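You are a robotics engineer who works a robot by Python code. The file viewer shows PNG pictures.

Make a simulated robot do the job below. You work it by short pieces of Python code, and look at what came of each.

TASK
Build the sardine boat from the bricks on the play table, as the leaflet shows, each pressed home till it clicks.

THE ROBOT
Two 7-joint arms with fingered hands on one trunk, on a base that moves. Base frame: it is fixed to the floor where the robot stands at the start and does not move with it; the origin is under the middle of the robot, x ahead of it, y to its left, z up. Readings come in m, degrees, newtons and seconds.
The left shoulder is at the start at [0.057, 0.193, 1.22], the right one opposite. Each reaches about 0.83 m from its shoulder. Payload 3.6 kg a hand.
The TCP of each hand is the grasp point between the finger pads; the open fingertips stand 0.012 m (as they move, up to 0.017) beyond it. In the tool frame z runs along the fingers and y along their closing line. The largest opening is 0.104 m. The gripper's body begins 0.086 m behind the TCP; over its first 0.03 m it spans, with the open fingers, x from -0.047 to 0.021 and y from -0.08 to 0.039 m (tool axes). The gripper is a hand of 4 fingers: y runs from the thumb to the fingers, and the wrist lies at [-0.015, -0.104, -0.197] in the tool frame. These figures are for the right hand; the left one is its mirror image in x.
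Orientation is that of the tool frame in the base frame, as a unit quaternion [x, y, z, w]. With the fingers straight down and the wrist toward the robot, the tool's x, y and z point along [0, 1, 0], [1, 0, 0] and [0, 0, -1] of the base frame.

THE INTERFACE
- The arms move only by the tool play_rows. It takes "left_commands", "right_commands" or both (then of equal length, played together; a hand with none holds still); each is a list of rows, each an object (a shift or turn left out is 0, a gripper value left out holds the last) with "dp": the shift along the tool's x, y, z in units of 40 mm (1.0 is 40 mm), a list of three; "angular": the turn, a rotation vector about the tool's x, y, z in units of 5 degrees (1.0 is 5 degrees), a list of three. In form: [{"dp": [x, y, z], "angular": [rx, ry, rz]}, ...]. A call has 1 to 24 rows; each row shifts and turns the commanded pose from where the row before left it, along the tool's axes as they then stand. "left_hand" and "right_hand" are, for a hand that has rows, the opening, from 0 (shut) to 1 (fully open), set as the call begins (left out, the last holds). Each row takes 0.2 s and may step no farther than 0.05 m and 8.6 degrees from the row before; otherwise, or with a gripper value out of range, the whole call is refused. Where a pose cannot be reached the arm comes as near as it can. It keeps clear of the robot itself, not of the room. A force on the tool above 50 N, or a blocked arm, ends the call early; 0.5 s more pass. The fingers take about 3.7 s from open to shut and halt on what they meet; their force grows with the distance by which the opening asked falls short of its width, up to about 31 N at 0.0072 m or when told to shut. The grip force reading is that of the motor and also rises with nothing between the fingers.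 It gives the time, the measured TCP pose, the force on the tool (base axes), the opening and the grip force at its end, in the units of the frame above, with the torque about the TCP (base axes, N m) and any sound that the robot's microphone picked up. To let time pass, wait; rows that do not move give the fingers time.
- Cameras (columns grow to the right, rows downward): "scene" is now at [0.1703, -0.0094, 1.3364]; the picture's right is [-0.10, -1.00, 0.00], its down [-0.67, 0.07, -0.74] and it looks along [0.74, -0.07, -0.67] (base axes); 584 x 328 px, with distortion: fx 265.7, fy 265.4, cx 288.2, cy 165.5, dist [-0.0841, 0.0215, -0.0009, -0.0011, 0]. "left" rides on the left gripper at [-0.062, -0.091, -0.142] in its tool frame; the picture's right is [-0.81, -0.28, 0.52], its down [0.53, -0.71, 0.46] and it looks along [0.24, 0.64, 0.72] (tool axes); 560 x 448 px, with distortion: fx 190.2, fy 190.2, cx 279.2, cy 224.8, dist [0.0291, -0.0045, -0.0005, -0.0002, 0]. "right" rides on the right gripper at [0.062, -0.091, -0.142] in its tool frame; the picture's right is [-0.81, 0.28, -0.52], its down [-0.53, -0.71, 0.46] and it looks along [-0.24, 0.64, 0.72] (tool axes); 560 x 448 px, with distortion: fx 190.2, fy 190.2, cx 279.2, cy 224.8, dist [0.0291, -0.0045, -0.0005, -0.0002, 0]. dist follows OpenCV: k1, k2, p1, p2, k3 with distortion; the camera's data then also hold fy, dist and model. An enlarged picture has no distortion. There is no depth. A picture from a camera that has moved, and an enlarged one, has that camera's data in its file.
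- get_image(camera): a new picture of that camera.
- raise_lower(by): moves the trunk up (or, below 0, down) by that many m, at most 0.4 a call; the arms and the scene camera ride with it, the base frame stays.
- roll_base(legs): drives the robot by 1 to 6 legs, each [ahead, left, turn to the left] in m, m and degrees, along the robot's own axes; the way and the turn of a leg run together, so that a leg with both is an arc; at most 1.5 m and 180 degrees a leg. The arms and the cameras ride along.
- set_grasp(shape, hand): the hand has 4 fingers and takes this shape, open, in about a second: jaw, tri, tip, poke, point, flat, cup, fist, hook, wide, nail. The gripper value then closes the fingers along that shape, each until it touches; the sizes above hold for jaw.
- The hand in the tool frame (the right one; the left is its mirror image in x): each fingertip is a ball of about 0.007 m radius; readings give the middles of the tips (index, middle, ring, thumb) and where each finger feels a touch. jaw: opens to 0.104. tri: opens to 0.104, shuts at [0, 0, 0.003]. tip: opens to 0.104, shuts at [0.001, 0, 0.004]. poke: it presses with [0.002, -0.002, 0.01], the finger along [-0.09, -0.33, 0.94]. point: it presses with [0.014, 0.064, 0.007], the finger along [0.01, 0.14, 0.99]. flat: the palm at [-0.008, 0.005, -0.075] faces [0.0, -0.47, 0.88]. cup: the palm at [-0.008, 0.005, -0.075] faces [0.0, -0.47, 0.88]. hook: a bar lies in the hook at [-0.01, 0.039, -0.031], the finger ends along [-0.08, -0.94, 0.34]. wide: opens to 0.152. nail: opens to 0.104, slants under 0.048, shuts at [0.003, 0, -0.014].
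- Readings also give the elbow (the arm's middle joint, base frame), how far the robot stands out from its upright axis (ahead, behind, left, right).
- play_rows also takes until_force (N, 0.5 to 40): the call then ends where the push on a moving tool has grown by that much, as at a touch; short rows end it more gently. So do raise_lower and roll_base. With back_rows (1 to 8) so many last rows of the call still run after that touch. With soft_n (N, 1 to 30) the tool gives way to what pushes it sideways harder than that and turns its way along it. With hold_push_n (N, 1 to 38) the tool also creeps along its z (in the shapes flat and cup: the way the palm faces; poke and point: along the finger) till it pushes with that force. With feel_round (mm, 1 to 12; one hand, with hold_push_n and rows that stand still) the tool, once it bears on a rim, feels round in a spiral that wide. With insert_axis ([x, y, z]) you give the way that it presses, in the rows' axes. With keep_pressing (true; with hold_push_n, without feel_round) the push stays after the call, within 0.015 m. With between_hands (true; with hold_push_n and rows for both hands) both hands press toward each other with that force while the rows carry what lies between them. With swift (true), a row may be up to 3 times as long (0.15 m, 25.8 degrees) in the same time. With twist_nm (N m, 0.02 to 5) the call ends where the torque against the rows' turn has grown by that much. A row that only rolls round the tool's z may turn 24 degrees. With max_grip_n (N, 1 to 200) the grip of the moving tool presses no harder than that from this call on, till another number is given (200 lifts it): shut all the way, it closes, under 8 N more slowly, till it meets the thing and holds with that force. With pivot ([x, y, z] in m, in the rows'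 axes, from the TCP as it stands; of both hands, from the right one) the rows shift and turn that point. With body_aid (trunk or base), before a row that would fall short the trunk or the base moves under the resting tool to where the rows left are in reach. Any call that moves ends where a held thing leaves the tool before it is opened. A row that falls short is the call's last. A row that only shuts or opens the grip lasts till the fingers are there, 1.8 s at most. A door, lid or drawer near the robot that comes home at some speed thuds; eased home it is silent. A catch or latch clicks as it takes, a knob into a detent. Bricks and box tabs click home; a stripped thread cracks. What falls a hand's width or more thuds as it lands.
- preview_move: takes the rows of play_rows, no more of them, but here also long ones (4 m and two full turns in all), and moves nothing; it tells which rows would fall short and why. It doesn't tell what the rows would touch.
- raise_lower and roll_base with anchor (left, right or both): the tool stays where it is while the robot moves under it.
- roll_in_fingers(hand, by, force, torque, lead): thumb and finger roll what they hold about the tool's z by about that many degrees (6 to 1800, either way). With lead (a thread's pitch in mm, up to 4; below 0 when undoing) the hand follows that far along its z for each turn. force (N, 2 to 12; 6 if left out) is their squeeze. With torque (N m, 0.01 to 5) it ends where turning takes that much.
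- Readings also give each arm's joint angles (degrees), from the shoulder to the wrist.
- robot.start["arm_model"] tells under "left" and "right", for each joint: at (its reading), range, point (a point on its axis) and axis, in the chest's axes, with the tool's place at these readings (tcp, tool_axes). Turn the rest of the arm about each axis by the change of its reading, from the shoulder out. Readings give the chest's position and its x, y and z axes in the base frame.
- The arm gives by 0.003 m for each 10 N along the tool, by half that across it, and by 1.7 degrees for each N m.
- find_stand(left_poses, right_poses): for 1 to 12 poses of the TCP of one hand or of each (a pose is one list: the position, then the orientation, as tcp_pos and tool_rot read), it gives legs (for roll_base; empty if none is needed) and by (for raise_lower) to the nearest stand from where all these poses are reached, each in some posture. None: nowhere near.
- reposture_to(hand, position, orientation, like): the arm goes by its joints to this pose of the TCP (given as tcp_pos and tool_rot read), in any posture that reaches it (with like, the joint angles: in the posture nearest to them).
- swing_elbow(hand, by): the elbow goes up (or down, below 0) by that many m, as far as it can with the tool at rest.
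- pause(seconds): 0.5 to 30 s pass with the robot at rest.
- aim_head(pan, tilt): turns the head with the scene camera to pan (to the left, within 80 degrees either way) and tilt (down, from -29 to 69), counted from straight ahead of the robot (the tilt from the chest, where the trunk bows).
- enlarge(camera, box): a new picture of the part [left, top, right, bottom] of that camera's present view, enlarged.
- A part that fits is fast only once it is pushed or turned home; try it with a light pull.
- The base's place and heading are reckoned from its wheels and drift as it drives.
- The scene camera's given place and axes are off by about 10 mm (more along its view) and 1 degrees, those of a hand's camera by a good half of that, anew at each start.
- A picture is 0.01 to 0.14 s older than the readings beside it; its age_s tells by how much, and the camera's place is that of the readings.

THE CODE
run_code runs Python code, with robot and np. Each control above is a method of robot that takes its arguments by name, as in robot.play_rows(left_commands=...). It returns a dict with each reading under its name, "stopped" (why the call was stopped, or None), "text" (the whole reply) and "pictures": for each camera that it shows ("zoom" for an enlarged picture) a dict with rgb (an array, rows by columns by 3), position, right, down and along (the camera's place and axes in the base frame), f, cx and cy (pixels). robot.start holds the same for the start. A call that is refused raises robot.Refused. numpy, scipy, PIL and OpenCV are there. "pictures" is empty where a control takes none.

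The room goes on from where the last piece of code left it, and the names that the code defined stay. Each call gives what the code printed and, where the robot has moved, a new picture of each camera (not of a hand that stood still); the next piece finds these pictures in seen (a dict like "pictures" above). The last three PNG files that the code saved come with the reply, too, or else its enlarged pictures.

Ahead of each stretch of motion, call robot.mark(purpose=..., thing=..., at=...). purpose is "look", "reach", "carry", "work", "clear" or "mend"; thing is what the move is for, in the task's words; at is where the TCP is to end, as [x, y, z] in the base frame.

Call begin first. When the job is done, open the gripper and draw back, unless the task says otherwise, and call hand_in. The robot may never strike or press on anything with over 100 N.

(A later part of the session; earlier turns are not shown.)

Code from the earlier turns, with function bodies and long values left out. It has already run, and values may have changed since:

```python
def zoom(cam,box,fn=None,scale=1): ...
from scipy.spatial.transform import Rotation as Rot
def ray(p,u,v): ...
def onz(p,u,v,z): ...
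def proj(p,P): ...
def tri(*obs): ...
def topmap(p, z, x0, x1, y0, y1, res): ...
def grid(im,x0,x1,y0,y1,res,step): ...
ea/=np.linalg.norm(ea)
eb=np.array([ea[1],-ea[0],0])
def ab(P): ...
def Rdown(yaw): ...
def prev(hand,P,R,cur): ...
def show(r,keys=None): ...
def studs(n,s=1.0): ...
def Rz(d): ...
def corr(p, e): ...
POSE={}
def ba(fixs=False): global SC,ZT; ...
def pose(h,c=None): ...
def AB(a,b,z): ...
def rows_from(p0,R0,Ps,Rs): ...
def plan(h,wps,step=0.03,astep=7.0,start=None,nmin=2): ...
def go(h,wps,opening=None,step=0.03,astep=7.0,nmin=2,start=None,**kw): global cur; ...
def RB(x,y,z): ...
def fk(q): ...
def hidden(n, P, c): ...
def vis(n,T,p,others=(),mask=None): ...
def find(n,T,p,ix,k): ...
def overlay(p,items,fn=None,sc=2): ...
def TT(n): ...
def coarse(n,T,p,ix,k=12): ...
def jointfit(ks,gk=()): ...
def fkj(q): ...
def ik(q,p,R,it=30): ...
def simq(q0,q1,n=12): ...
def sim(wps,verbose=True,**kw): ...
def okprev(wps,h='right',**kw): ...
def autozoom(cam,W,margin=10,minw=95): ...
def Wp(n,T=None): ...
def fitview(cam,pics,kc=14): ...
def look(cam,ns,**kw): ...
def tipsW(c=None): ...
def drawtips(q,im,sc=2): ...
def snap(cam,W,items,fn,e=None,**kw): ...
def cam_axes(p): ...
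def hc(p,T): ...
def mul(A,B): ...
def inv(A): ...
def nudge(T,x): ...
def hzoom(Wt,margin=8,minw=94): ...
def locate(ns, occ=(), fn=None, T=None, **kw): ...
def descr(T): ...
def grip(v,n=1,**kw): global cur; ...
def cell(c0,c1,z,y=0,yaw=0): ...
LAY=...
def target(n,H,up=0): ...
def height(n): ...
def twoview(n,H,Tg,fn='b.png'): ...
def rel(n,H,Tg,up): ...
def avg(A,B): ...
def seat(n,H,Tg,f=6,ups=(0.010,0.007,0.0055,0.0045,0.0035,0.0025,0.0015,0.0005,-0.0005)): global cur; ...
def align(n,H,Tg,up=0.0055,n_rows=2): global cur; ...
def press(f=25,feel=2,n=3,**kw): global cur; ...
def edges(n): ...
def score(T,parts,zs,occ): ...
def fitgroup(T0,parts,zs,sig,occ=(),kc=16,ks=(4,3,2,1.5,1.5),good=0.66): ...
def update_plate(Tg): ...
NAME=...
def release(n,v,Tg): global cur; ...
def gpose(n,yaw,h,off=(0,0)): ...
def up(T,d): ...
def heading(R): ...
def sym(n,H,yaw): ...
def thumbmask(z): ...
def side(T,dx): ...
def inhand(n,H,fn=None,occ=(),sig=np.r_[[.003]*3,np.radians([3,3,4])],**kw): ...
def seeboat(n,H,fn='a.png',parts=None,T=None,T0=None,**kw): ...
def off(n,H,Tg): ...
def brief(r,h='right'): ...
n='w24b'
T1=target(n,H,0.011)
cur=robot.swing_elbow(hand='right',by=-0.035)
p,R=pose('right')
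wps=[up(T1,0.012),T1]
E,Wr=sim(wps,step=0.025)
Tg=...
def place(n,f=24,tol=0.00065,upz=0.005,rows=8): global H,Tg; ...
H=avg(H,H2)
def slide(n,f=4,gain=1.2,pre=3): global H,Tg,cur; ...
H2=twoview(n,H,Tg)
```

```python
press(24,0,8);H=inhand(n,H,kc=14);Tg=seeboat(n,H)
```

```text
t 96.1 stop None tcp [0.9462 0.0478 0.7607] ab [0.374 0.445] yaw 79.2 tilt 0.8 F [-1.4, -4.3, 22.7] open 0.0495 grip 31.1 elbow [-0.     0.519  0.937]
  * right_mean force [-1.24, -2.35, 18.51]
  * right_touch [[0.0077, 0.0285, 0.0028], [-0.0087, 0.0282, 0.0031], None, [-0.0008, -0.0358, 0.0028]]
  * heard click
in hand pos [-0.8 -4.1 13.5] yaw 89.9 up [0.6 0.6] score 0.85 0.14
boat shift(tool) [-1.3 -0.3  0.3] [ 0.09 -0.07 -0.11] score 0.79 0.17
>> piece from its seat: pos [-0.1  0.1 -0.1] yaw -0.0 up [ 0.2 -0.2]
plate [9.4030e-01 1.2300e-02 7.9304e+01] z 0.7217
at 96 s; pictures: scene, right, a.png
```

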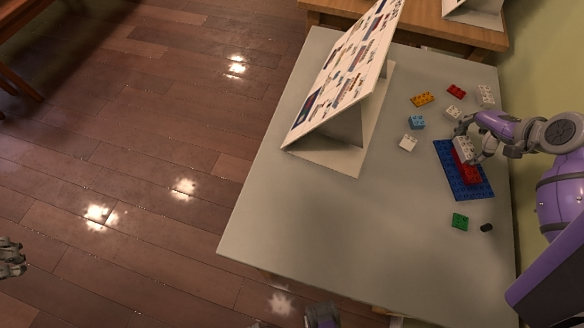

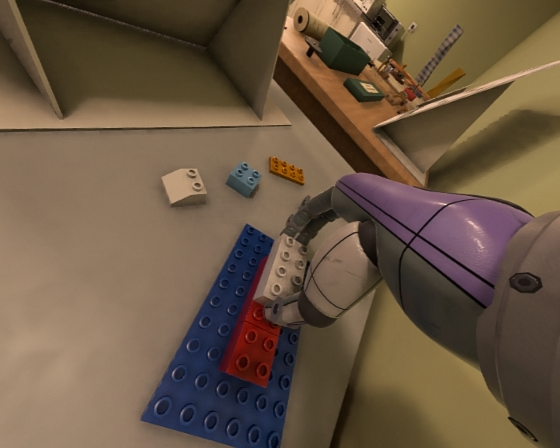

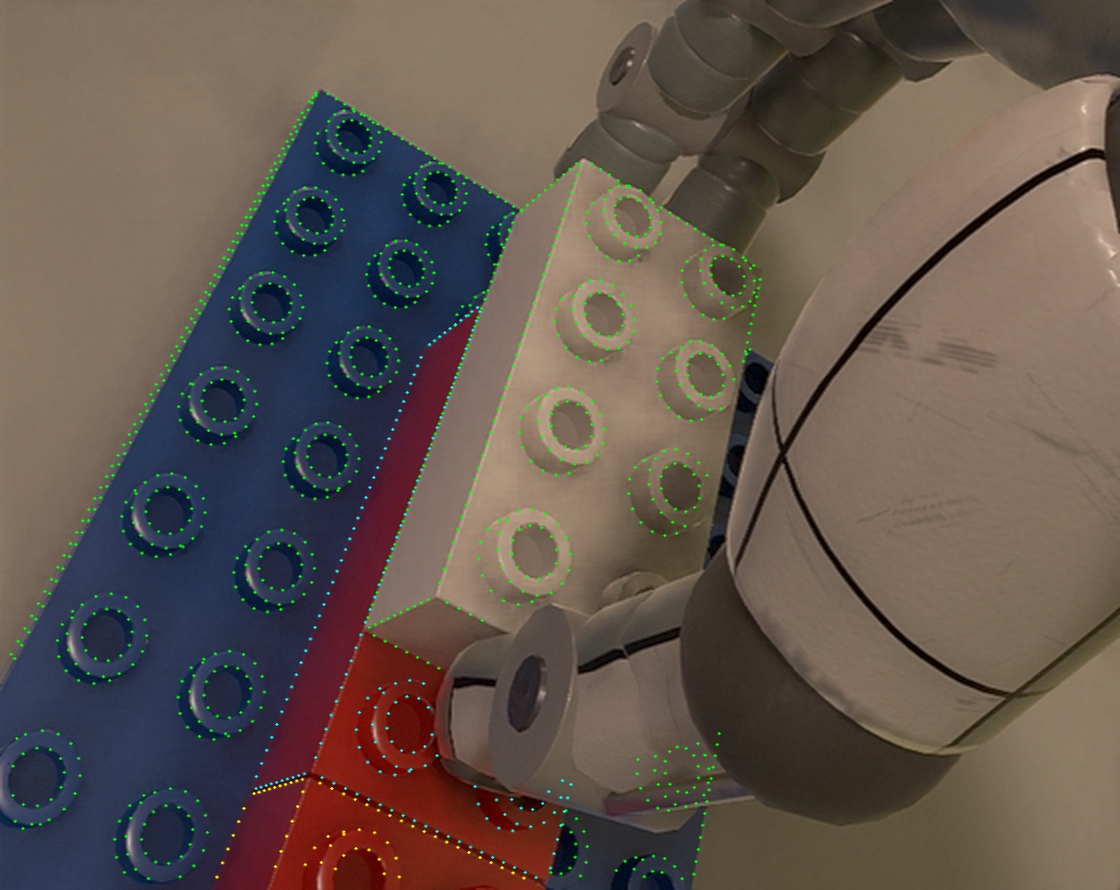

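```python
release(n,0.76,Tg)
n='w24a';Tp=gpose(n,POSE[n][2]-90,0.018,(0,0.0005))
robot.mark(purpose='reach',thing=NAME[n],at=Tp[0].tolist())
Th=(Tp[0]-0.025*ea-0.005*eb+[0,0,0.18],Tp[1])
wps=[up(pose('right'),0.032),Th];E,Wr=sim(wps,step=0.03,astep=8)
if E[:,1].max()<0.54 and okprev(wps,step=0.03,astep=8):
    go('right',wps[:1],step=0.025)
    go('right',wps[1:],step=0.03,astep=8,opening=0.48)
    cur=robot.raise_lower(by=-0.14);brief(cur)
    EST=locate([n],fn='a.png');print(descr(mul(inv(EST),TT(n))))
```

```text
plate [9.4030e-01 1.2300e-02 7.9304e+01] z 0.7217
eased [-0.1, -1.2, 14.2] [0.9464, 0.0482, 0.7612] None
t 99.2 stop None tcp [0.9493 0.049  0.7617] ab [0.377 0.446] yaw 79.2 tilt 0.9 F [0.4, -1.1, -0.5] open 0.0763 grip 0.1 elbow [-0.001  0.522  0.936]
  * right_mean force [-0.02, -0.06, 0.14]
sim: elbow end [0.249 0.403 1.059] max b 0.527 min z 0.928 wrist end [0.533 0.414 1.117] b range 0.409 0.504 err 0.0001 q [ 75.  42.  12.  49. -19. -97.  71.]
t 100.2 stop None tcp [0.9454 0.0473 0.787 ] ab [0.374 0.444] yaw 79.2 tilt 1.3 F [-0.4, 0.3, -0.2] open 0.0757 grip 0.0 elbow [-0.002  0.53   0.944]
t 103.6 stop None tcp [1.1114 0.1701 0.9212] ab [0.568 0.515] yaw -22.6 tilt 0.2 F [-0.5, 0.7, -0.9] open 0.0472 grip 0.0 elbow [0.249 0.395 1.056]
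t 105.8 stop None tcp [1.1092 0.1689 0.7821] ab [0.565 0.514] yaw -22.3 tilt 0.3 F [0.7, 0.1, -0.4] open 0.0472 grip 0.0 elbow [0.254 0.386 0.894]
locate shift(tool) [ 0.9  0.1 -0.7] [-0.07  0.05 -0.15] score 0.83 0.14
pos [26.2 10.4 59.5] yaw -0.0 up [0.1 0.2]
at 106 s; pictures: scene, right, left, a.png
```

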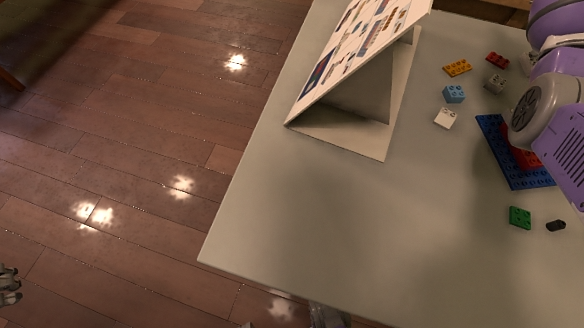

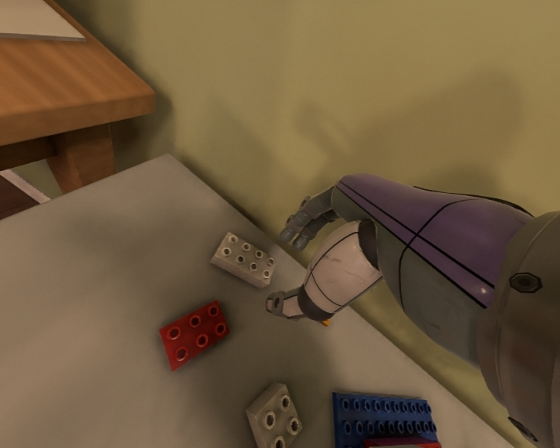

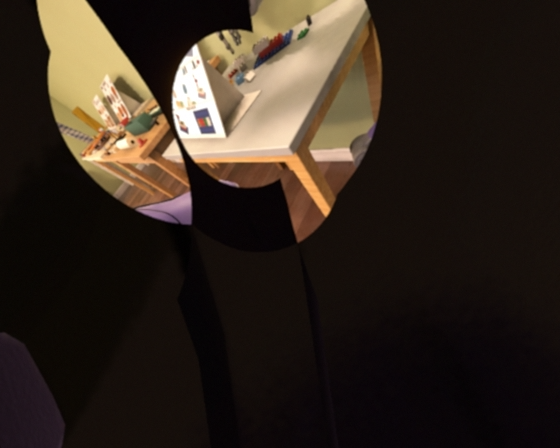

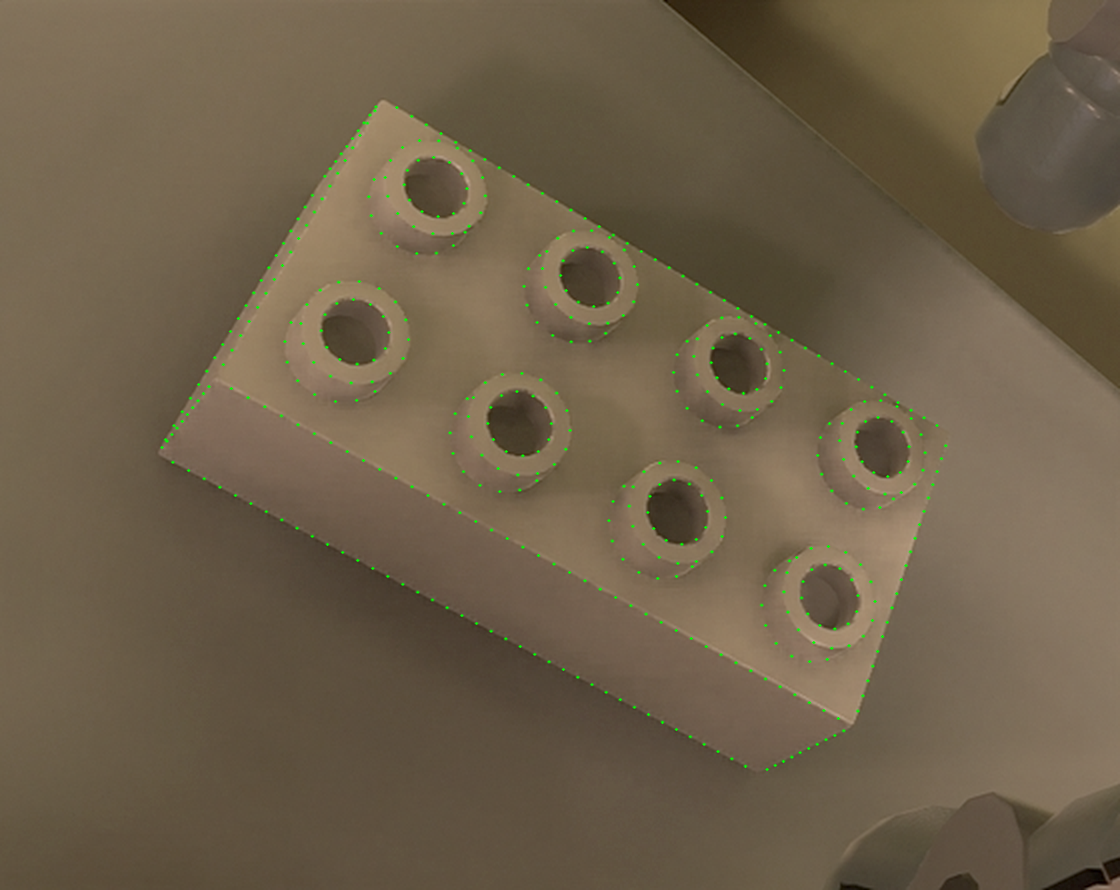

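```python
Tp=gpose(n,POSE[n][2]-90,0.018,(-0.002,0.0005))
wps=[up(Tp,0.024),Tp];sim(wps,step=0.014)
if okprev(wps,start=EST,step=0.014):
    go('right',wps,start=EST,step=0.014)
    H=mul(inv(Tp),TT(n));grip(0);H=inhand(n,H,'a.png');H=sym(n,H,-11)
    robot.mark(purpose='carry',thing=NAME[n],at=target(n,H)[0].tolist())
    p,R=pose('right');wps=[(p+[0,0,0.03],R),(AB(0.52,0.50,0.805),Rdown(-19))];E,_=sim(wps,step=0.025)
    if E[:,2].min()>0.84 and okprev(wps,step=0.025):
        go('right',wps,step=0.025)
        cur=robot.raise_lower(by=0.11,anchor='right');brief(cur)
        T1=side(target(n,H,0.011),-0.003);wps=[up(T1,0.03),T1];sim(wps,step=0.025)
```

```text
sim: elbow end [0.273 0.379 0.926] max b 0.385 min z 0.902 wrist end [0.56  0.419 0.937] b range 0.415 0.419 err 0.0 q [ 86.  40.  20.  37. -28. -86.  71.]
t 107.3 stop None tcp [1.129  0.1907 0.7383] ab [0.594 0.518] yaw -22.3 tilt 0.3 F [-0.7, 0.1, 0.5] open 0.0472 grip 0.1 elbow [0.272 0.378 0.926]
t 109.0 stop None tcp [1.1289 0.1907 0.7383] ab [0.594 0.518] yaw -22.3 tilt 0.3 F [-0.9, -0.4, -0.3] open 0.0238 grip 30.8 elbow [0.272 0.378 0.926]
  * right_mean force [0.05, -0.11, 0.19]
  * right_touch [[0.0091, 0.0177, 0.0035], [-0.0075, 0.0165, 0.004], None, [-0.0001, -0.0145, 0.0031]]
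in hand pos [-2.2  0.  16.8] yaw 1.5 up [0.6 1.8] score 0.78 0.16
sim: elbow end [0.228 0.395 0.859] max b 0.395 min z 0.859 wrist end [0.48  0.403 1.002] b range 0.403 0.418 err 0.0 q [  68.   36.   28.   80.  -25. -110.   57.]
t 110.7 stop None tcp [1.074  0.1404 0.8056] ab [0.522 0.5  ] yaw -19.2 tilt 0.2 F [0.4, 1.1, -0.1] open 0.0236 grip 30.6 elbow [0.23  0.394 0.861]
  * right_touch [[0.0086, 0.0165, 0.0045], [-0.0083, 0.0172, 0.0043], None, [0.0003, -0.0149, 0.0035]]
t 112.9 stop None tcp [1.0728 0.1415 0.8032] ab [0.522 0.499] yaw -19.2 tilt 0.4 F [0.0, -0.3, -1.1] open 0.0236 grip 30.7 elbow [0.201 0.386 0.942]
  * right_touch [[0.0087, 0.0171, 0.0042], [-0.0079, 0.017, 0.0034], None, [0.0003, -0.0157, 0.0032]]
sim: elbow end [-0.013  0.404  0.852] max b 0.408 min z 0.852 wrist end [0.25  0.378 0.969] b range 0.377 0.398 err 0.0 q [  18.    9.   37.  124.  -22. -103.   59.]
at 113 s; pictures: scene, right, left, a.png
```

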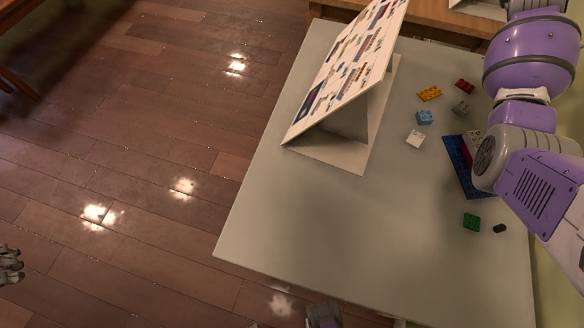

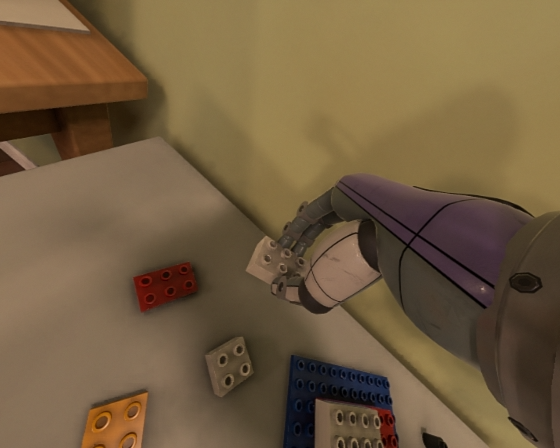

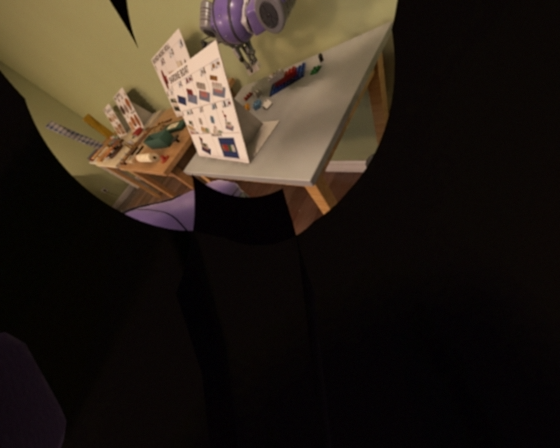

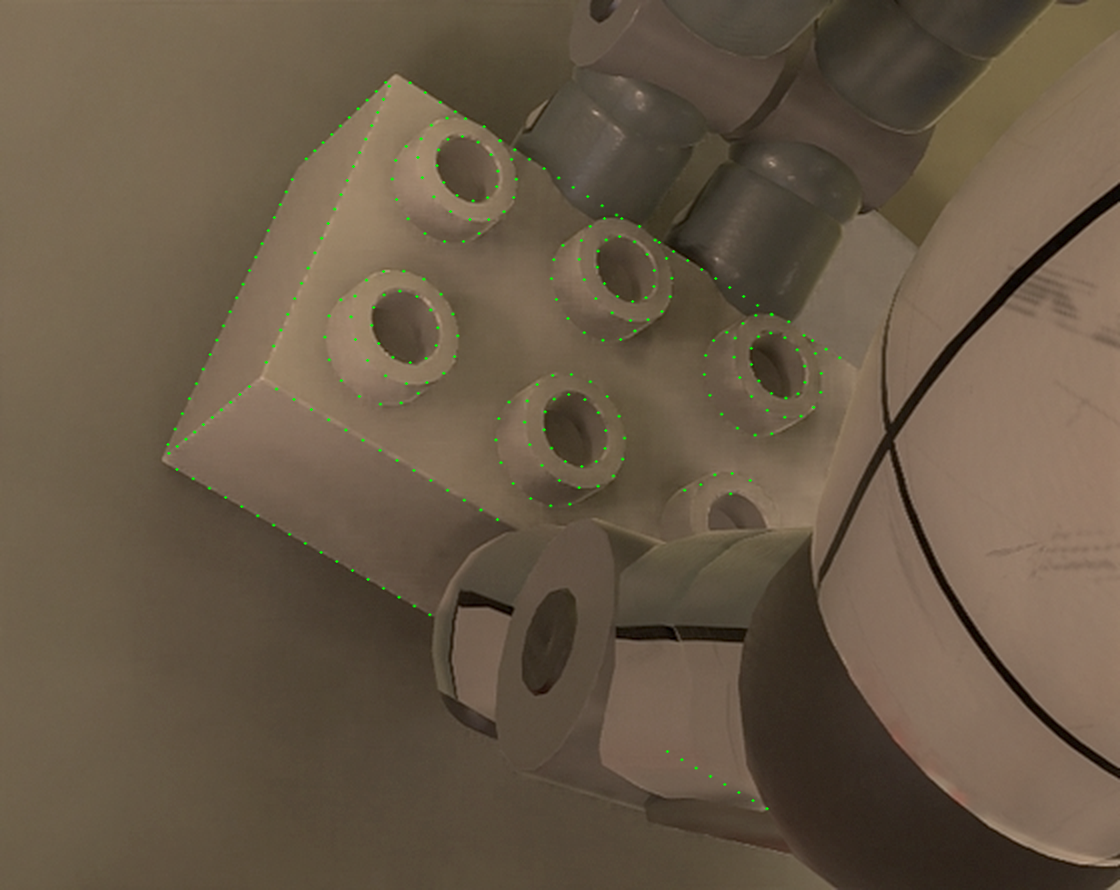

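```python
def place(n,f=24,upz=0.0048,rows=8):
    global H,Tg
    robot.mark(purpose='work',thing=NAME[n],at=target(n,H)[0].tolist())
    align(n,H,Tg,upz);H=inhand(n,H,kc=4);Tg=seeboat(n,H)
    o=off(n,H,Tg)[0]
    if np.linalg.norm(o[:2])>0.002:return False
    for i in range(2):
        slide(n,4,1.0,0);o=off(n,H,Tg)[0]
        if np.linalg.norm(o[:2])<0.0005 or o[2]<0.0033:
            press(f,0,rows);H=inhand(n,H,kc=14);Tg=seeboat(n,H);return True
    return False
wps=[side(up(T1,0.032),-0.005),T1]
if okprev(wps,step=0.025):
    go('right',wps,step=0.025);H=inhand(n,H,kc=6);Tg=seeboat(n,H,'b.png')
    if np.linalg.norm(off(n,H,Tg)[0][:2])<0.007:place(n,24)
```

```text
t 115.5 stop None tcp [ 0.935  -0.0209  0.7756] ab [0.311 0.473] yaw -9.2 tilt 1.6 F [0.2, -0.2, -0.1] open 0.0228 grip 30.9 elbow [-0.015  0.401  0.853]
  * right_touch [[0.0085, 0.0161, 0.0035], [-0.0088, 0.0168, 0.0044], None, [-0.0003, -0.0152, 0.0026]]
in hand pos [-2.5 -0.2 16.8] yaw -0.5 up [0.8 1.3] score 0.76 0.17
boat shift(tool) [ 1.8  1.3 -0. ] [-0.07  0.08 -0.34] score 0.87 0.18
>> piece from its seat: pos [-5.7  0.2 11.2] yaw 1.6 up [ 0.1 -0. ]
plate [9.41800e-01 1.39000e-02 7.96489e+01] z 0.7221
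t 116.4 stop None tcp [ 0.9354 -0.0151  0.7708] ab [0.316 0.47 ] yaw -10.6 tilt 1.6 F [0.0, 0.3, 1.1] open 0.0228 grip 31.5 elbow [-0.006  0.395  0.848]
  * right_touch [[0.0091, 0.0159, 0.0042], [-0.0083, 0.0158, 0.0035], None, [-0.0007, -0.0155, 0.003]]
in hand pos [-2.5 -0.2 16.8] yaw -0.4 up [0.8 1.2] score 0.73 0.18
boat shift(tool) [-0.5 -0.3 -1.1] [-0.01  0.02  0.08] score 0.88 0.18
>> piece from its seat: pos [0.5 0.5 5.3] yaw 0.3 up [-0.1  0.1]
plate [9.41300e-01 1.35000e-02 7.95709e+01] z 0.7231
t 117.3 stop None tcp [ 0.9372 -0.0154  0.7668] ab [0.317 0.472] yaw -10.6 tilt 1.6 F [-1.6, -0.5, 3.4] open 0.0228 grip 31.1 elbow [-0.01   0.396  0.848]
  * right_touch [[0.0087, 0.0158, 0.0035], [-0.0086, 0.016, 0.0045], None, [0.0001, -0.0157, 0.0032]]
in hand pos [-2.4 -0.3 16.6] yaw -0.4 up [0.3 1.3] score 0.71 0.16
boat shift(tool) [0.5 1.2 0.9] [ 0.04 -0.07 -0.14] score 0.87 0.19
>> piece from its seat: pos [0.1 0.1 3.3] yaw 0.2 up [-0.6  0. ]
plate [9.42700e-01 1.38000e-02 7.97127e+01] z 0.7212
t 119.1 stop None tcp [ 0.9374 -0.0147  0.763 ] ab [0.317 0.472] yaw -10.6 tilt 2.4 F [-4.2, -2.1, 22.7] open 0.0244 grip 31.4 elbow [-0.01   0.394  0.85 ]
  * right_mean force [-2.75, -1.0, 18.22]
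  * right_touch [[0.008, 0.0155, 0.0023], [-0.0083, 0.0167, 0.0027], None, [-0.0014, -0.0163, 0.0027]]
  * heard click
in hand pos [-3.2 -0.7 15.1] yaw -0.5 up [1.  1.8] score 0.68 0.2
boat shift(tool) [ 0.2 -0.3 -0.3] [-0.08  0.06  0.01] score 0.87 0.19
>> piece from its seat: pos [ 0.1  0.  -0.1] yaw 0.3 up [-0.5 -0. ]
plate [9.42400e-01 1.40000e-02 7.96981e+01] z 0.7222
at 119 s; pictures: scene, right, b.png, a.png
```

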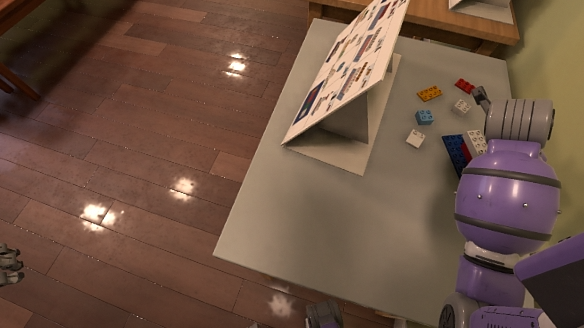

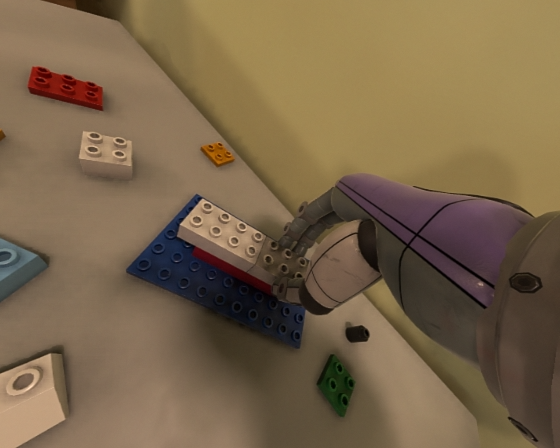

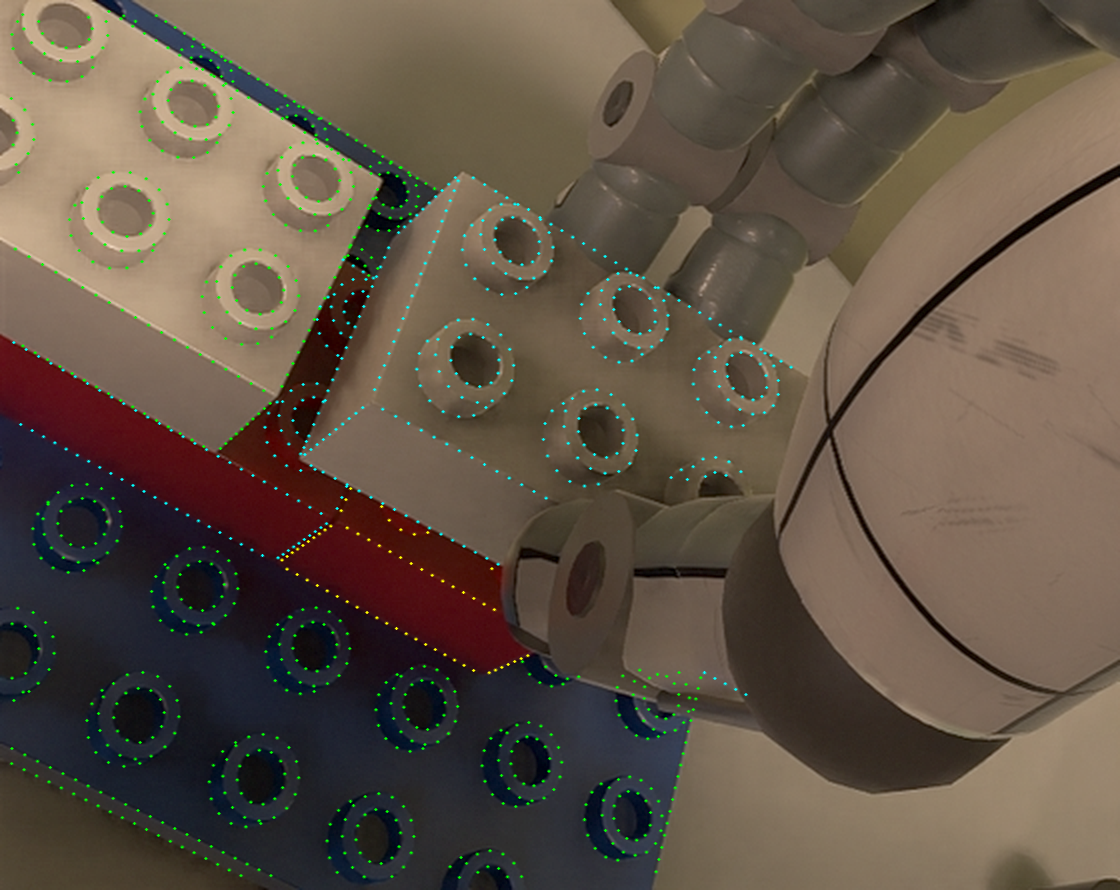

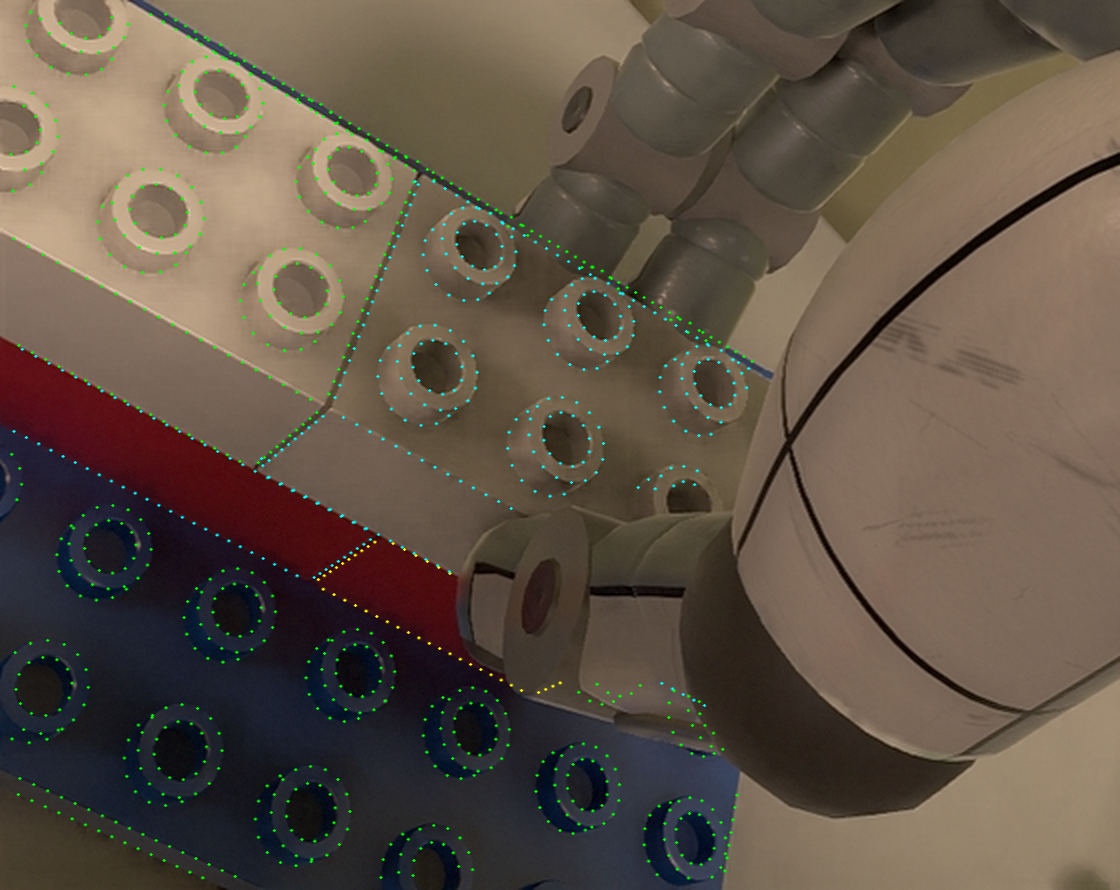

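```python
release(n,0.46,Tg)
n='or22';Tp=gpose(n,POSE[n][2],0.011,(0,0.0005))
robot.mark(purpose='reach',thing=NAME[n],at=Tp[0].tolist())
wps=[up(pose('right'),0.035),(Tp[0]+[0,0,0.06]-0.015*ea-0.008*eb,Tp[1]),up(Tp,0.022)];E,_=sim(wps,step=0.025)
if E[:,1].max()<0.53 and okprev(wps,step=0.025):
    go('right',wps,step=0.025)
    EST=locate([n],fn='a.png');print(descr(mul(inv(EST),TT(n))),cur['right_fingertips'])
```

```text
plate [9.42400e-01 1.40000e-02 7.96981e+01] z 0.7222
eased [-0.1, 0.6, 10.8] [0.9383, -0.0147, 0.7632] None
t 122.0 stop None tcp [ 0.938  -0.0145  0.7638] ab [0.318 0.472] yaw -10.7 tilt 2.1 F [0.2, 0.1, 0.3] open 0.0474 grip 0.1 elbow [-0.011  0.396  0.849]
  * right_mean force [0.15, -0.08, 0.29]
sim: elbow end [0.175 0.393 0.921] max b 0.4 min z 0.852 wrist end [0.459 0.436 0.952] b range 0.378 0.436 err 0.0001 q [ 52.  28.  37.  67. -30. -93.  74.]
t 124.7 stop None tcp [1.0806 0.0815 0.7476] ab [0.477 0.538] yaw -30.7 tilt 0.4 F [-0.5, 1.1, -0.7] open 0.0473 grip 0.0 elbow [0.173 0.388 0.921]
locate shift(tool) [ 0.7  0.5 -0.2] [-0.03  0.04 -0.06] score 0.78 0.2
pos [ 3.5  2.3 25.4] yaw 90.0 up [-0.4 -0.1] [[0.0086, 0.0305, 0.0047], [-0.0084, 0.0308, 0.0046], [-0.0258, -0.0069, -0.0548], [-0.0001, -0.0324, 0.0032]]
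at 125 s; pictures: scene, right, a.png
```

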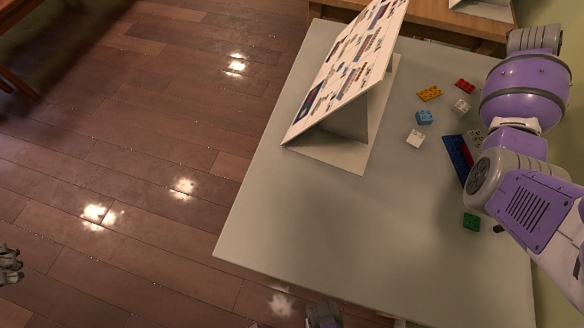

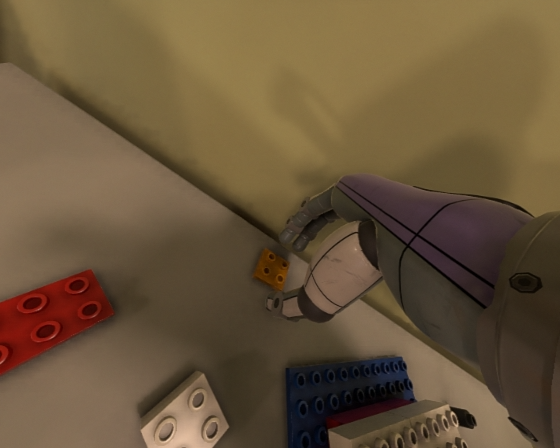

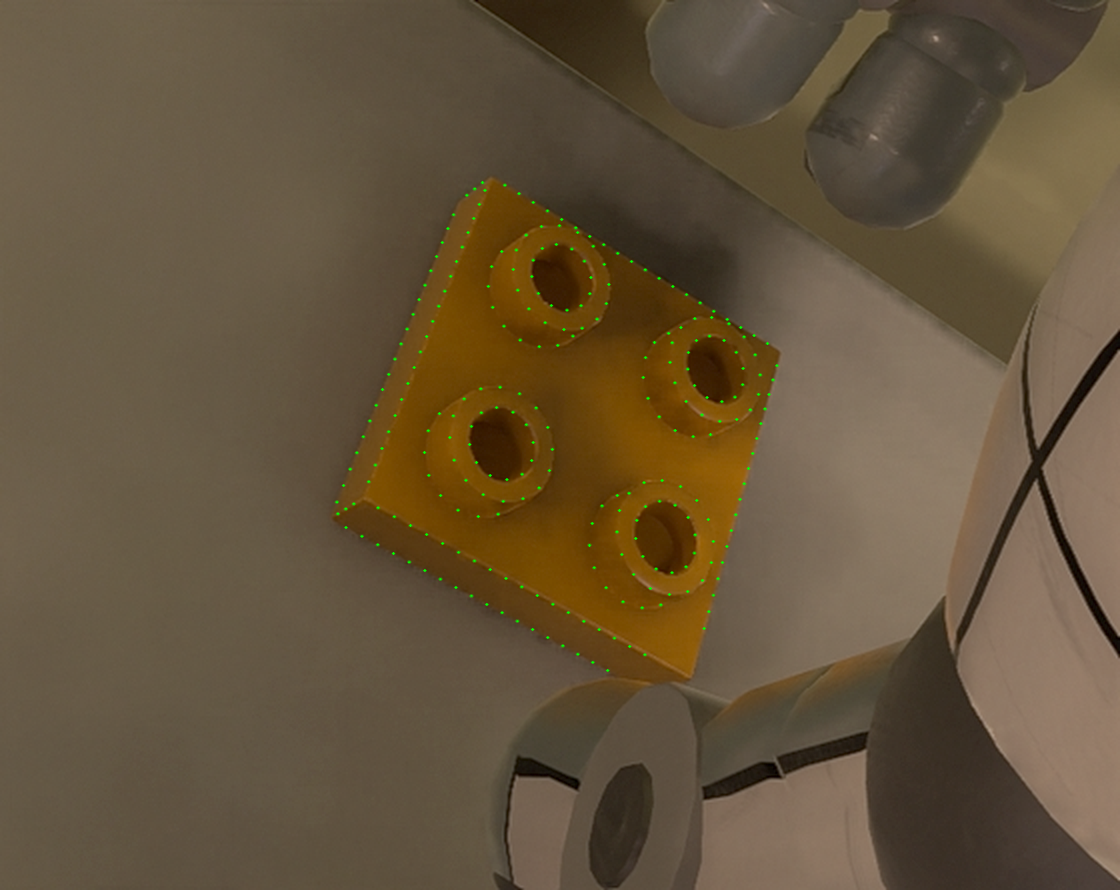

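```python
def touchdown(Tp,EST,ups=(0.009,0.005,0.0025,0.001,0,-0.001,-0.002,-0.003,-0.004),f=2.5):
    global cur
    Ts=[up(Tp,u) for u in ups]
    cur=robot.play_rows(right_commands=rows_from(*EST,[t[0] for t in Ts],[t[1] for t in Ts]),until_force=f);brief(cur);print(cur['right_fingertips'])
Tp=(Tp[0],Tp[1]*Rot.from_euler('x',-1.0,degrees=True))
touchdown(Tp,EST)
H=inhand(n,mul(inv(Tp),TT(n)),'a.png',sig=np.r_[[.003]*3,np.radians([.5,.5,2])])
```

```text
t 126.8 stop stopped in row 8 (right hand): the force on the tool changed by as much as was asked; the commanded pose now lies on the row's line, as far along as the tool got tcp [1.0857 0.0841 0.7319] ab [0.482 0.541] yaw -30.7 tilt 0.9 F [-0.2, 0.0, -0.4] open 0.0477 grip 0.0 elbow [0.176 0.389 0.92 ]
  * right_touch [None, [-0.0092, 0.0625, -0.0353], None, None]
[[0.0086, 0.0305, 0.0047], [-0.0084, 0.0308, 0.0046], [-0.0258, -0.0069, -0.0548], [-0.0001, -0.0324, 0.0032]]
in hand pos [-1.  -0.2 10.3] yaw 89.9 up [-0.4  0.8] score 0.80 0.21
at 127 s; pictures: scene, right, a.png
```

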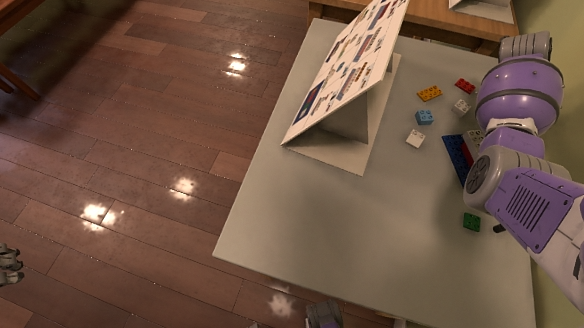

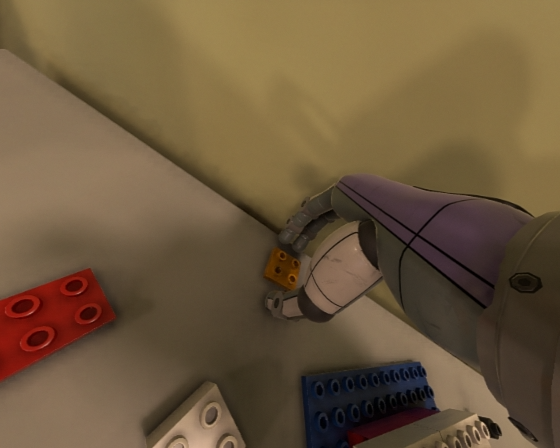

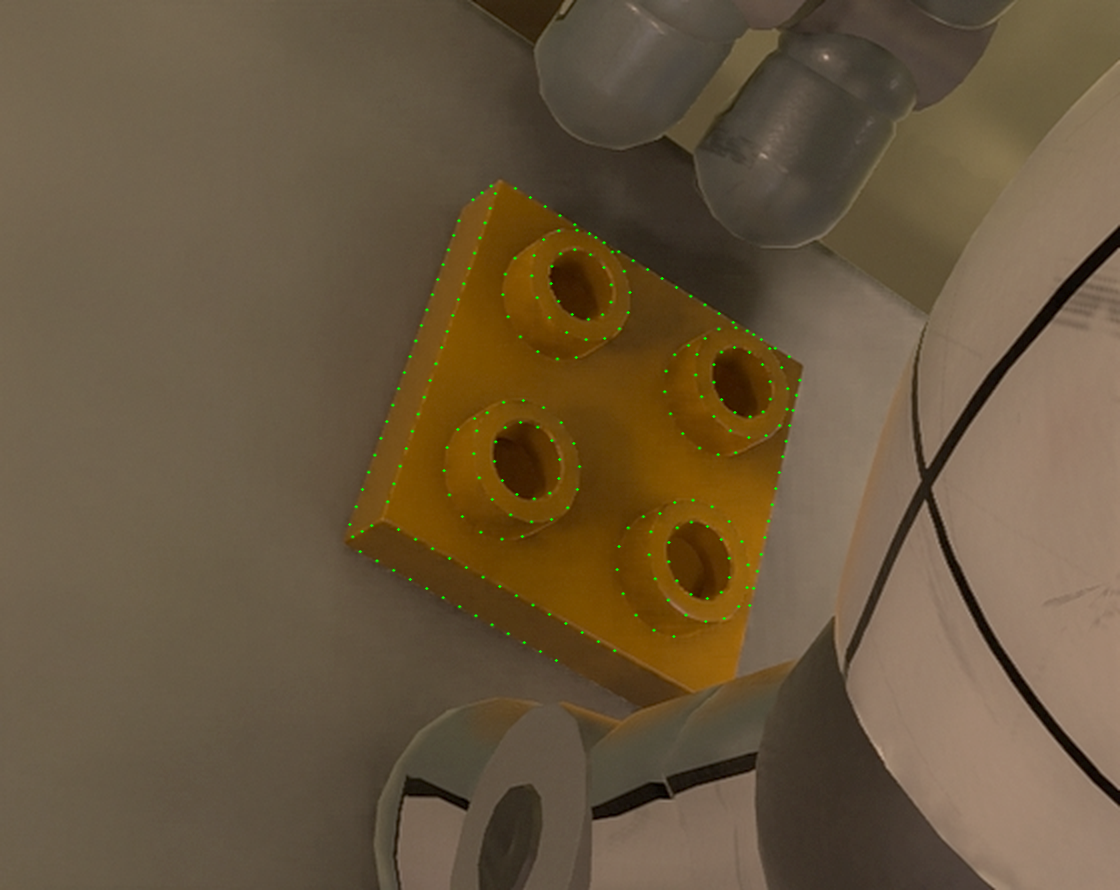

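```python
grip(0,8,max_grip_n=14,hold_push_n=2);print(cur['right_fingertips'])
H=inhand(n,H,'a.png')
```

```text
t 129.9 stop None tcp [1.0868 0.084  0.7361] ab [0.482 0.542] yaw -30.7 tilt 1.0 F [1.0, -0.5, 4.8] open 0.0203 grip 4.8 elbow [0.178 0.389 0.925]
  * right_mean force [-0.41, -0.05, 3.19]
  * right_touch [[0.0086, 0.0108, 0.0071], [-0.0067, 0.0131, 0.0106], None, [0.0011, -0.0177, 0.0064]]
[[0.0088, 0.0148, 0.0044], [-0.0078, 0.0158, 0.0048], [-0.025, -0.006, -0.0592], [-0.0002, -0.0193, 0.0027]]
in hand pos [-1.5 -3.2 13.2] yaw 89.0 up [-0.8  0.5] score 0.70 0.24
at 130 s; pictures: scene, right, a.png
```

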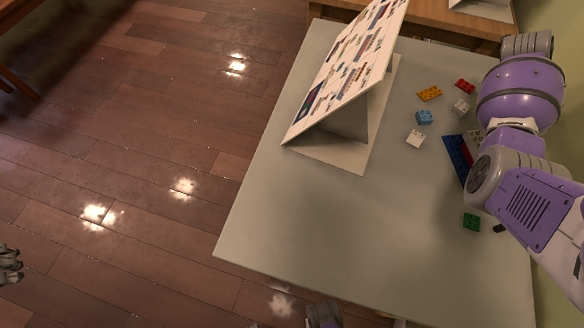

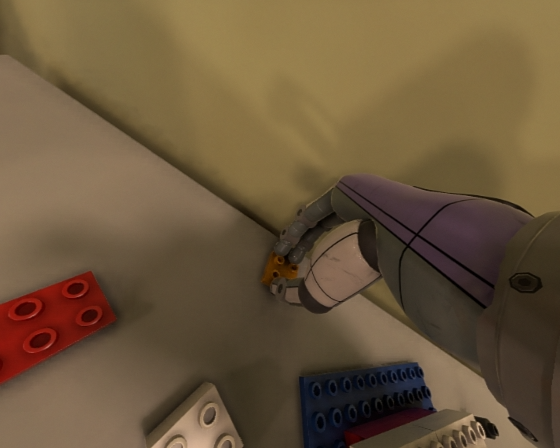

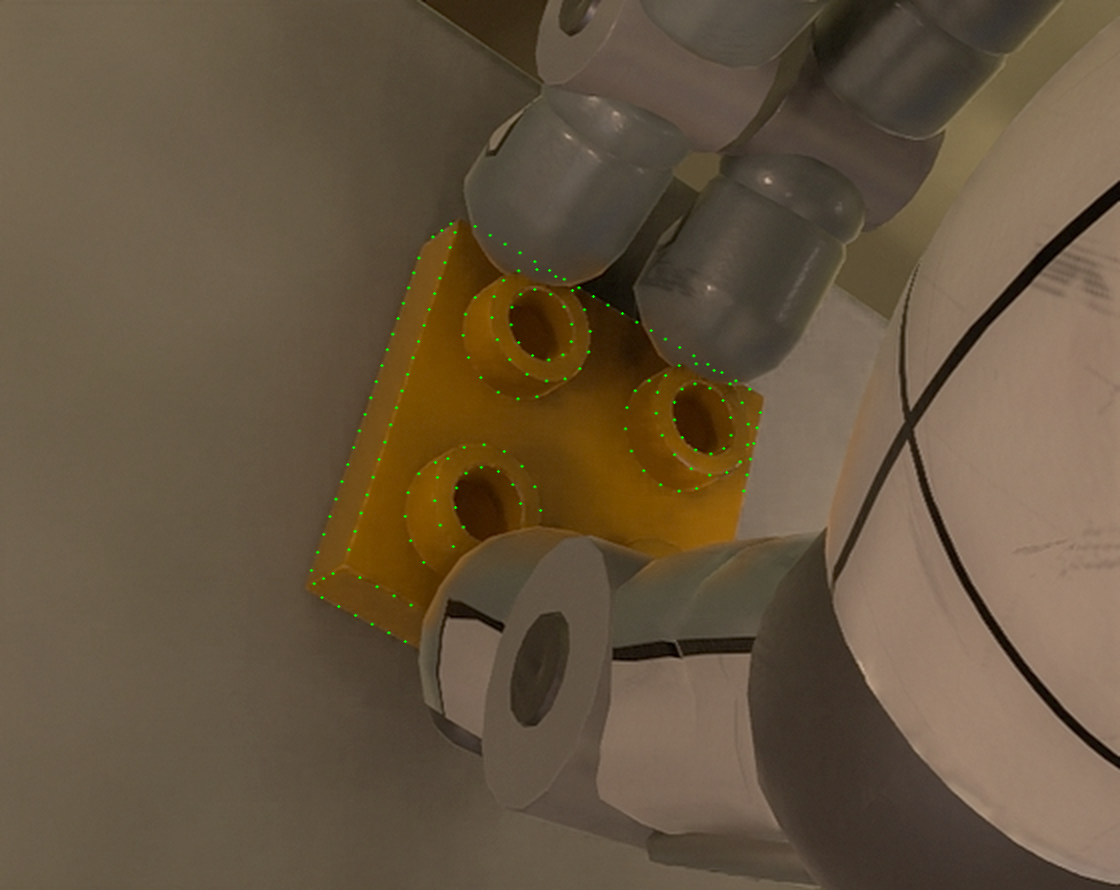

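```python
p,R=pose('right');robot.mark(purpose='mend',thing=NAME[n],at=(p-0.01*eb-[0,0,0.004]).tolist())
go('right',[(p-0.010*eb,R)],step=0.005)
grip(0.42)
H=inhand(n,H,sig=np.r_[[.003]*3,np.radians([.7,.7,4])],kc=20)
d=np.array([H[0][0],H[0][1]-0.0005,H[0][2]-0.0103+0.003])
cur=robot.play_rows(right_commands=[dict(dp=[d[0]/.04,d[1]/.04,d[2]/.04/4])]+[dict(dp=[0,0,d[2]/.04/4])]*3);brief(cur);print(cur['right_fingertips'])
H=inhand(n,(np.array([0,0.0005,0.01]),H[1]),'a.png',sig=np.r_[[.003]*3,np.radians([.7,.7,4])])
```

```text
t 131.0 stop None tcp [1.0791 0.0898 0.7366] ab [0.483 0.532] yaw -30.7 tilt 1.0 F [0.2, -0.7, 2.6] open 0.0172 grip 5.1 elbow [0.175 0.383 0.918]
  * right_touch [[0.007, 0.0092, 0.0066], [-0.0052, 0.0122, 0.011], None, [-0.001, -0.0175, 0.0073]]
t 132.6 stop None tcp [1.0762 0.0892 0.734 ] ab [0.481 0.53 ] yaw -30.8 tilt 0.8 F [-0.2, 0.0, 1.4] open 0.0429 grip 0.1 elbow [0.175 0.383 0.918]
  * right_mean force [0.39, -0.09, 1.54]
in hand pos [-1.3 -2.4 12.3] yaw 91.8 up [-0.5  0.6] score 0.78 0.22
t 133.5 stop None tcp [1.0751 0.091  0.7324] ab [0.482 0.528] yaw -30.7 tilt 0.7 F [-0.4, 0.4, 5.5] open 0.0424 grip 0.0 elbow [0.172 0.381 0.917]
  * right_touch [None, None, None, [0.0029, -0.0342, 0.0122]]
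[[0.0094, 0.0285, 0.004], [-0.0093, 0.0295, 0.0038], [-0.0252, -0.0072, -0.0555], [0.0, -0.0302, 0.0026]]
in hand pos [-0.8  0.9 10.3] yaw 91.8 up [-0.4  0.6] score 0.79 0.21
at 134 s; pictures: scene, right, a.png
```

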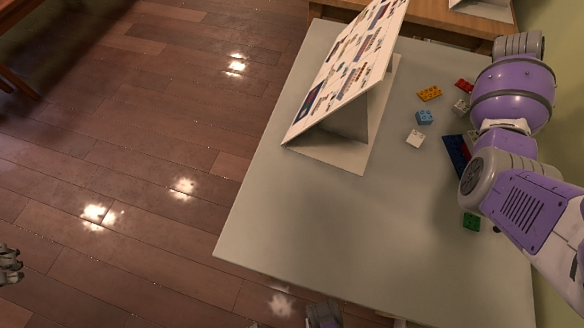

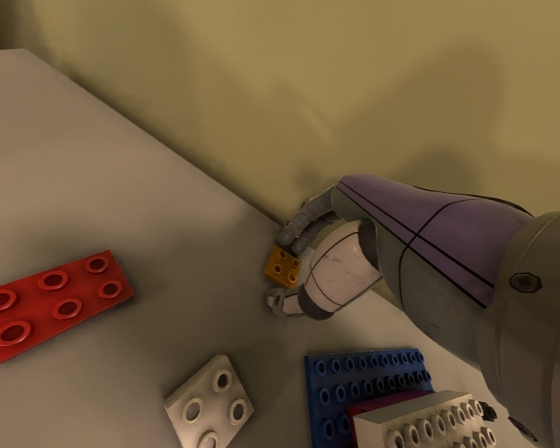

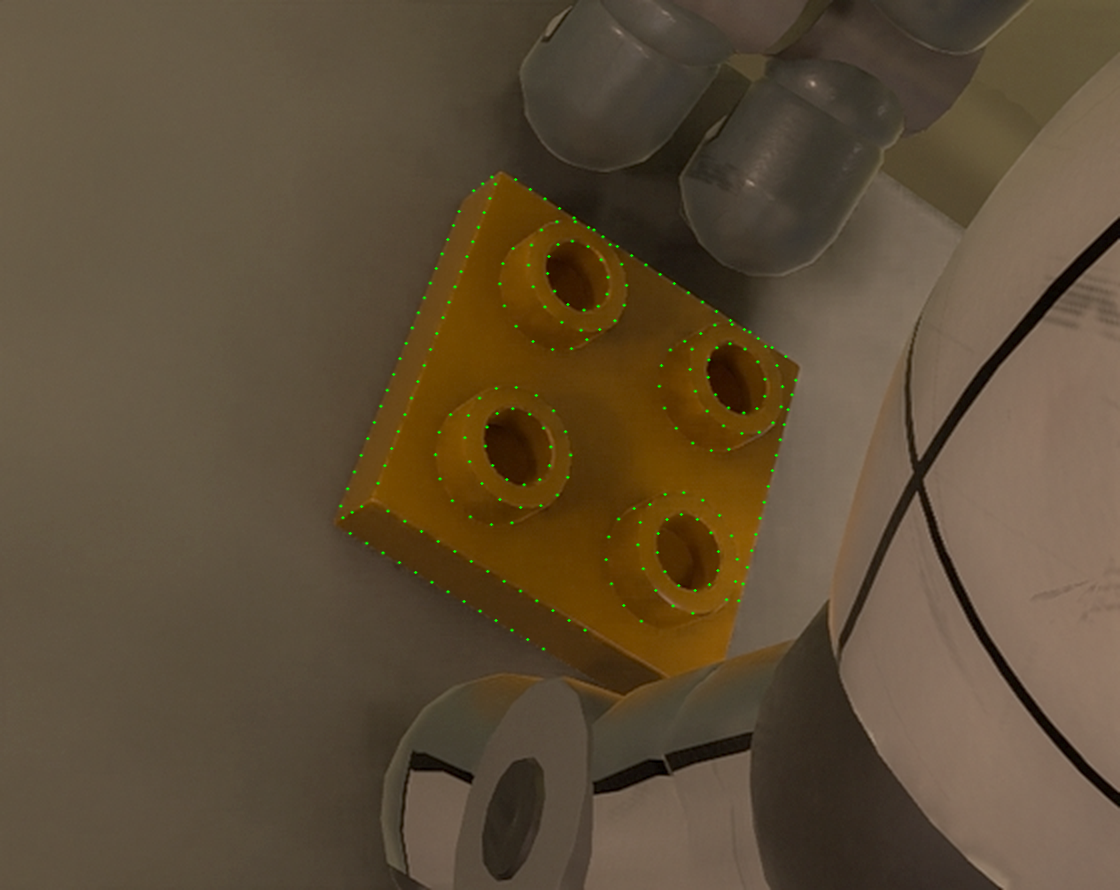

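```python
Tw=mul(pose('right'),H);x=Tw[1].apply([1,0,0]);POSE[n]=np.r_[Tw[0][:2],np.degrees(np.arctan2(x[1],x[0]))];print(POSE[n],ab(Tw[0]))
p,R=pose('right')
go('right',[(p+[0,0,0.029]-0.005*eb,Rdown(POSE[n][2]))],step=0.02)
cur=robot.set_grasp(shape='nail',hand='right');brief(cur);print(cur['right_fingertips'])
grip(0.42,3);print(cur['right_fingertips'])
EST=locate([n],fn='a.png');print(descr(mul(inv(EST),TT(n))))
zoom('right',[225,175,385,335],'b.png',2);
```

```text
[  1.07558305   0.0898441  -32.46993267] [0.481 0.529 0.722]
t 134.5 stop None tcp [1.0701 0.0929 0.7594] ab [0.48  0.523] yaw -32.4 tilt 0.7 F [0.4, 0.1, -0.4] open 0.0423 grip 0.0 elbow [0.175 0.378 0.923]
t 135.4 stop None tcp [1.0695 0.0925 0.7589] ab [0.48  0.523] yaw -32.4 tilt 0.6 F [-0.3, 0.5, -0.2] open 0.0991 grip 0.0 elbow [0.175 0.378 0.923]
[[-0.0003, 0.0578, 0.0018], [-0.0095, -0.0036, -0.0446], [-0.0252, -0.0072, -0.0555], [-0.0004, -0.0585, 0.0021]]
t 137.3 stop None tcp [1.0695 0.0925 0.7588] ab [0.48  0.523] yaw -32.4 tilt 0.6 F [0.2, -0.8, 0.3] open 0.0466 grip 0.1 elbow [0.175 0.378 0.923]
  * right_mean force [-0.06, -0.17, -0.01]
[[0.0008, 0.0281, -0.0138], [-0.0086, -0.0039, -0.047], [-0.0247, -0.0075, -0.055], [0.0017, -0.0317, -0.0132]]
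locate shift(tool) [-1.2 -1.1 -0.4] [0.02 0.05 0.01] score 0.81 0.21
pos [-0.3  5.1 36.5] yaw 90.1 up [0.1 0.6]
at 137 s; pictures: scene, right, a.png, b.png
```

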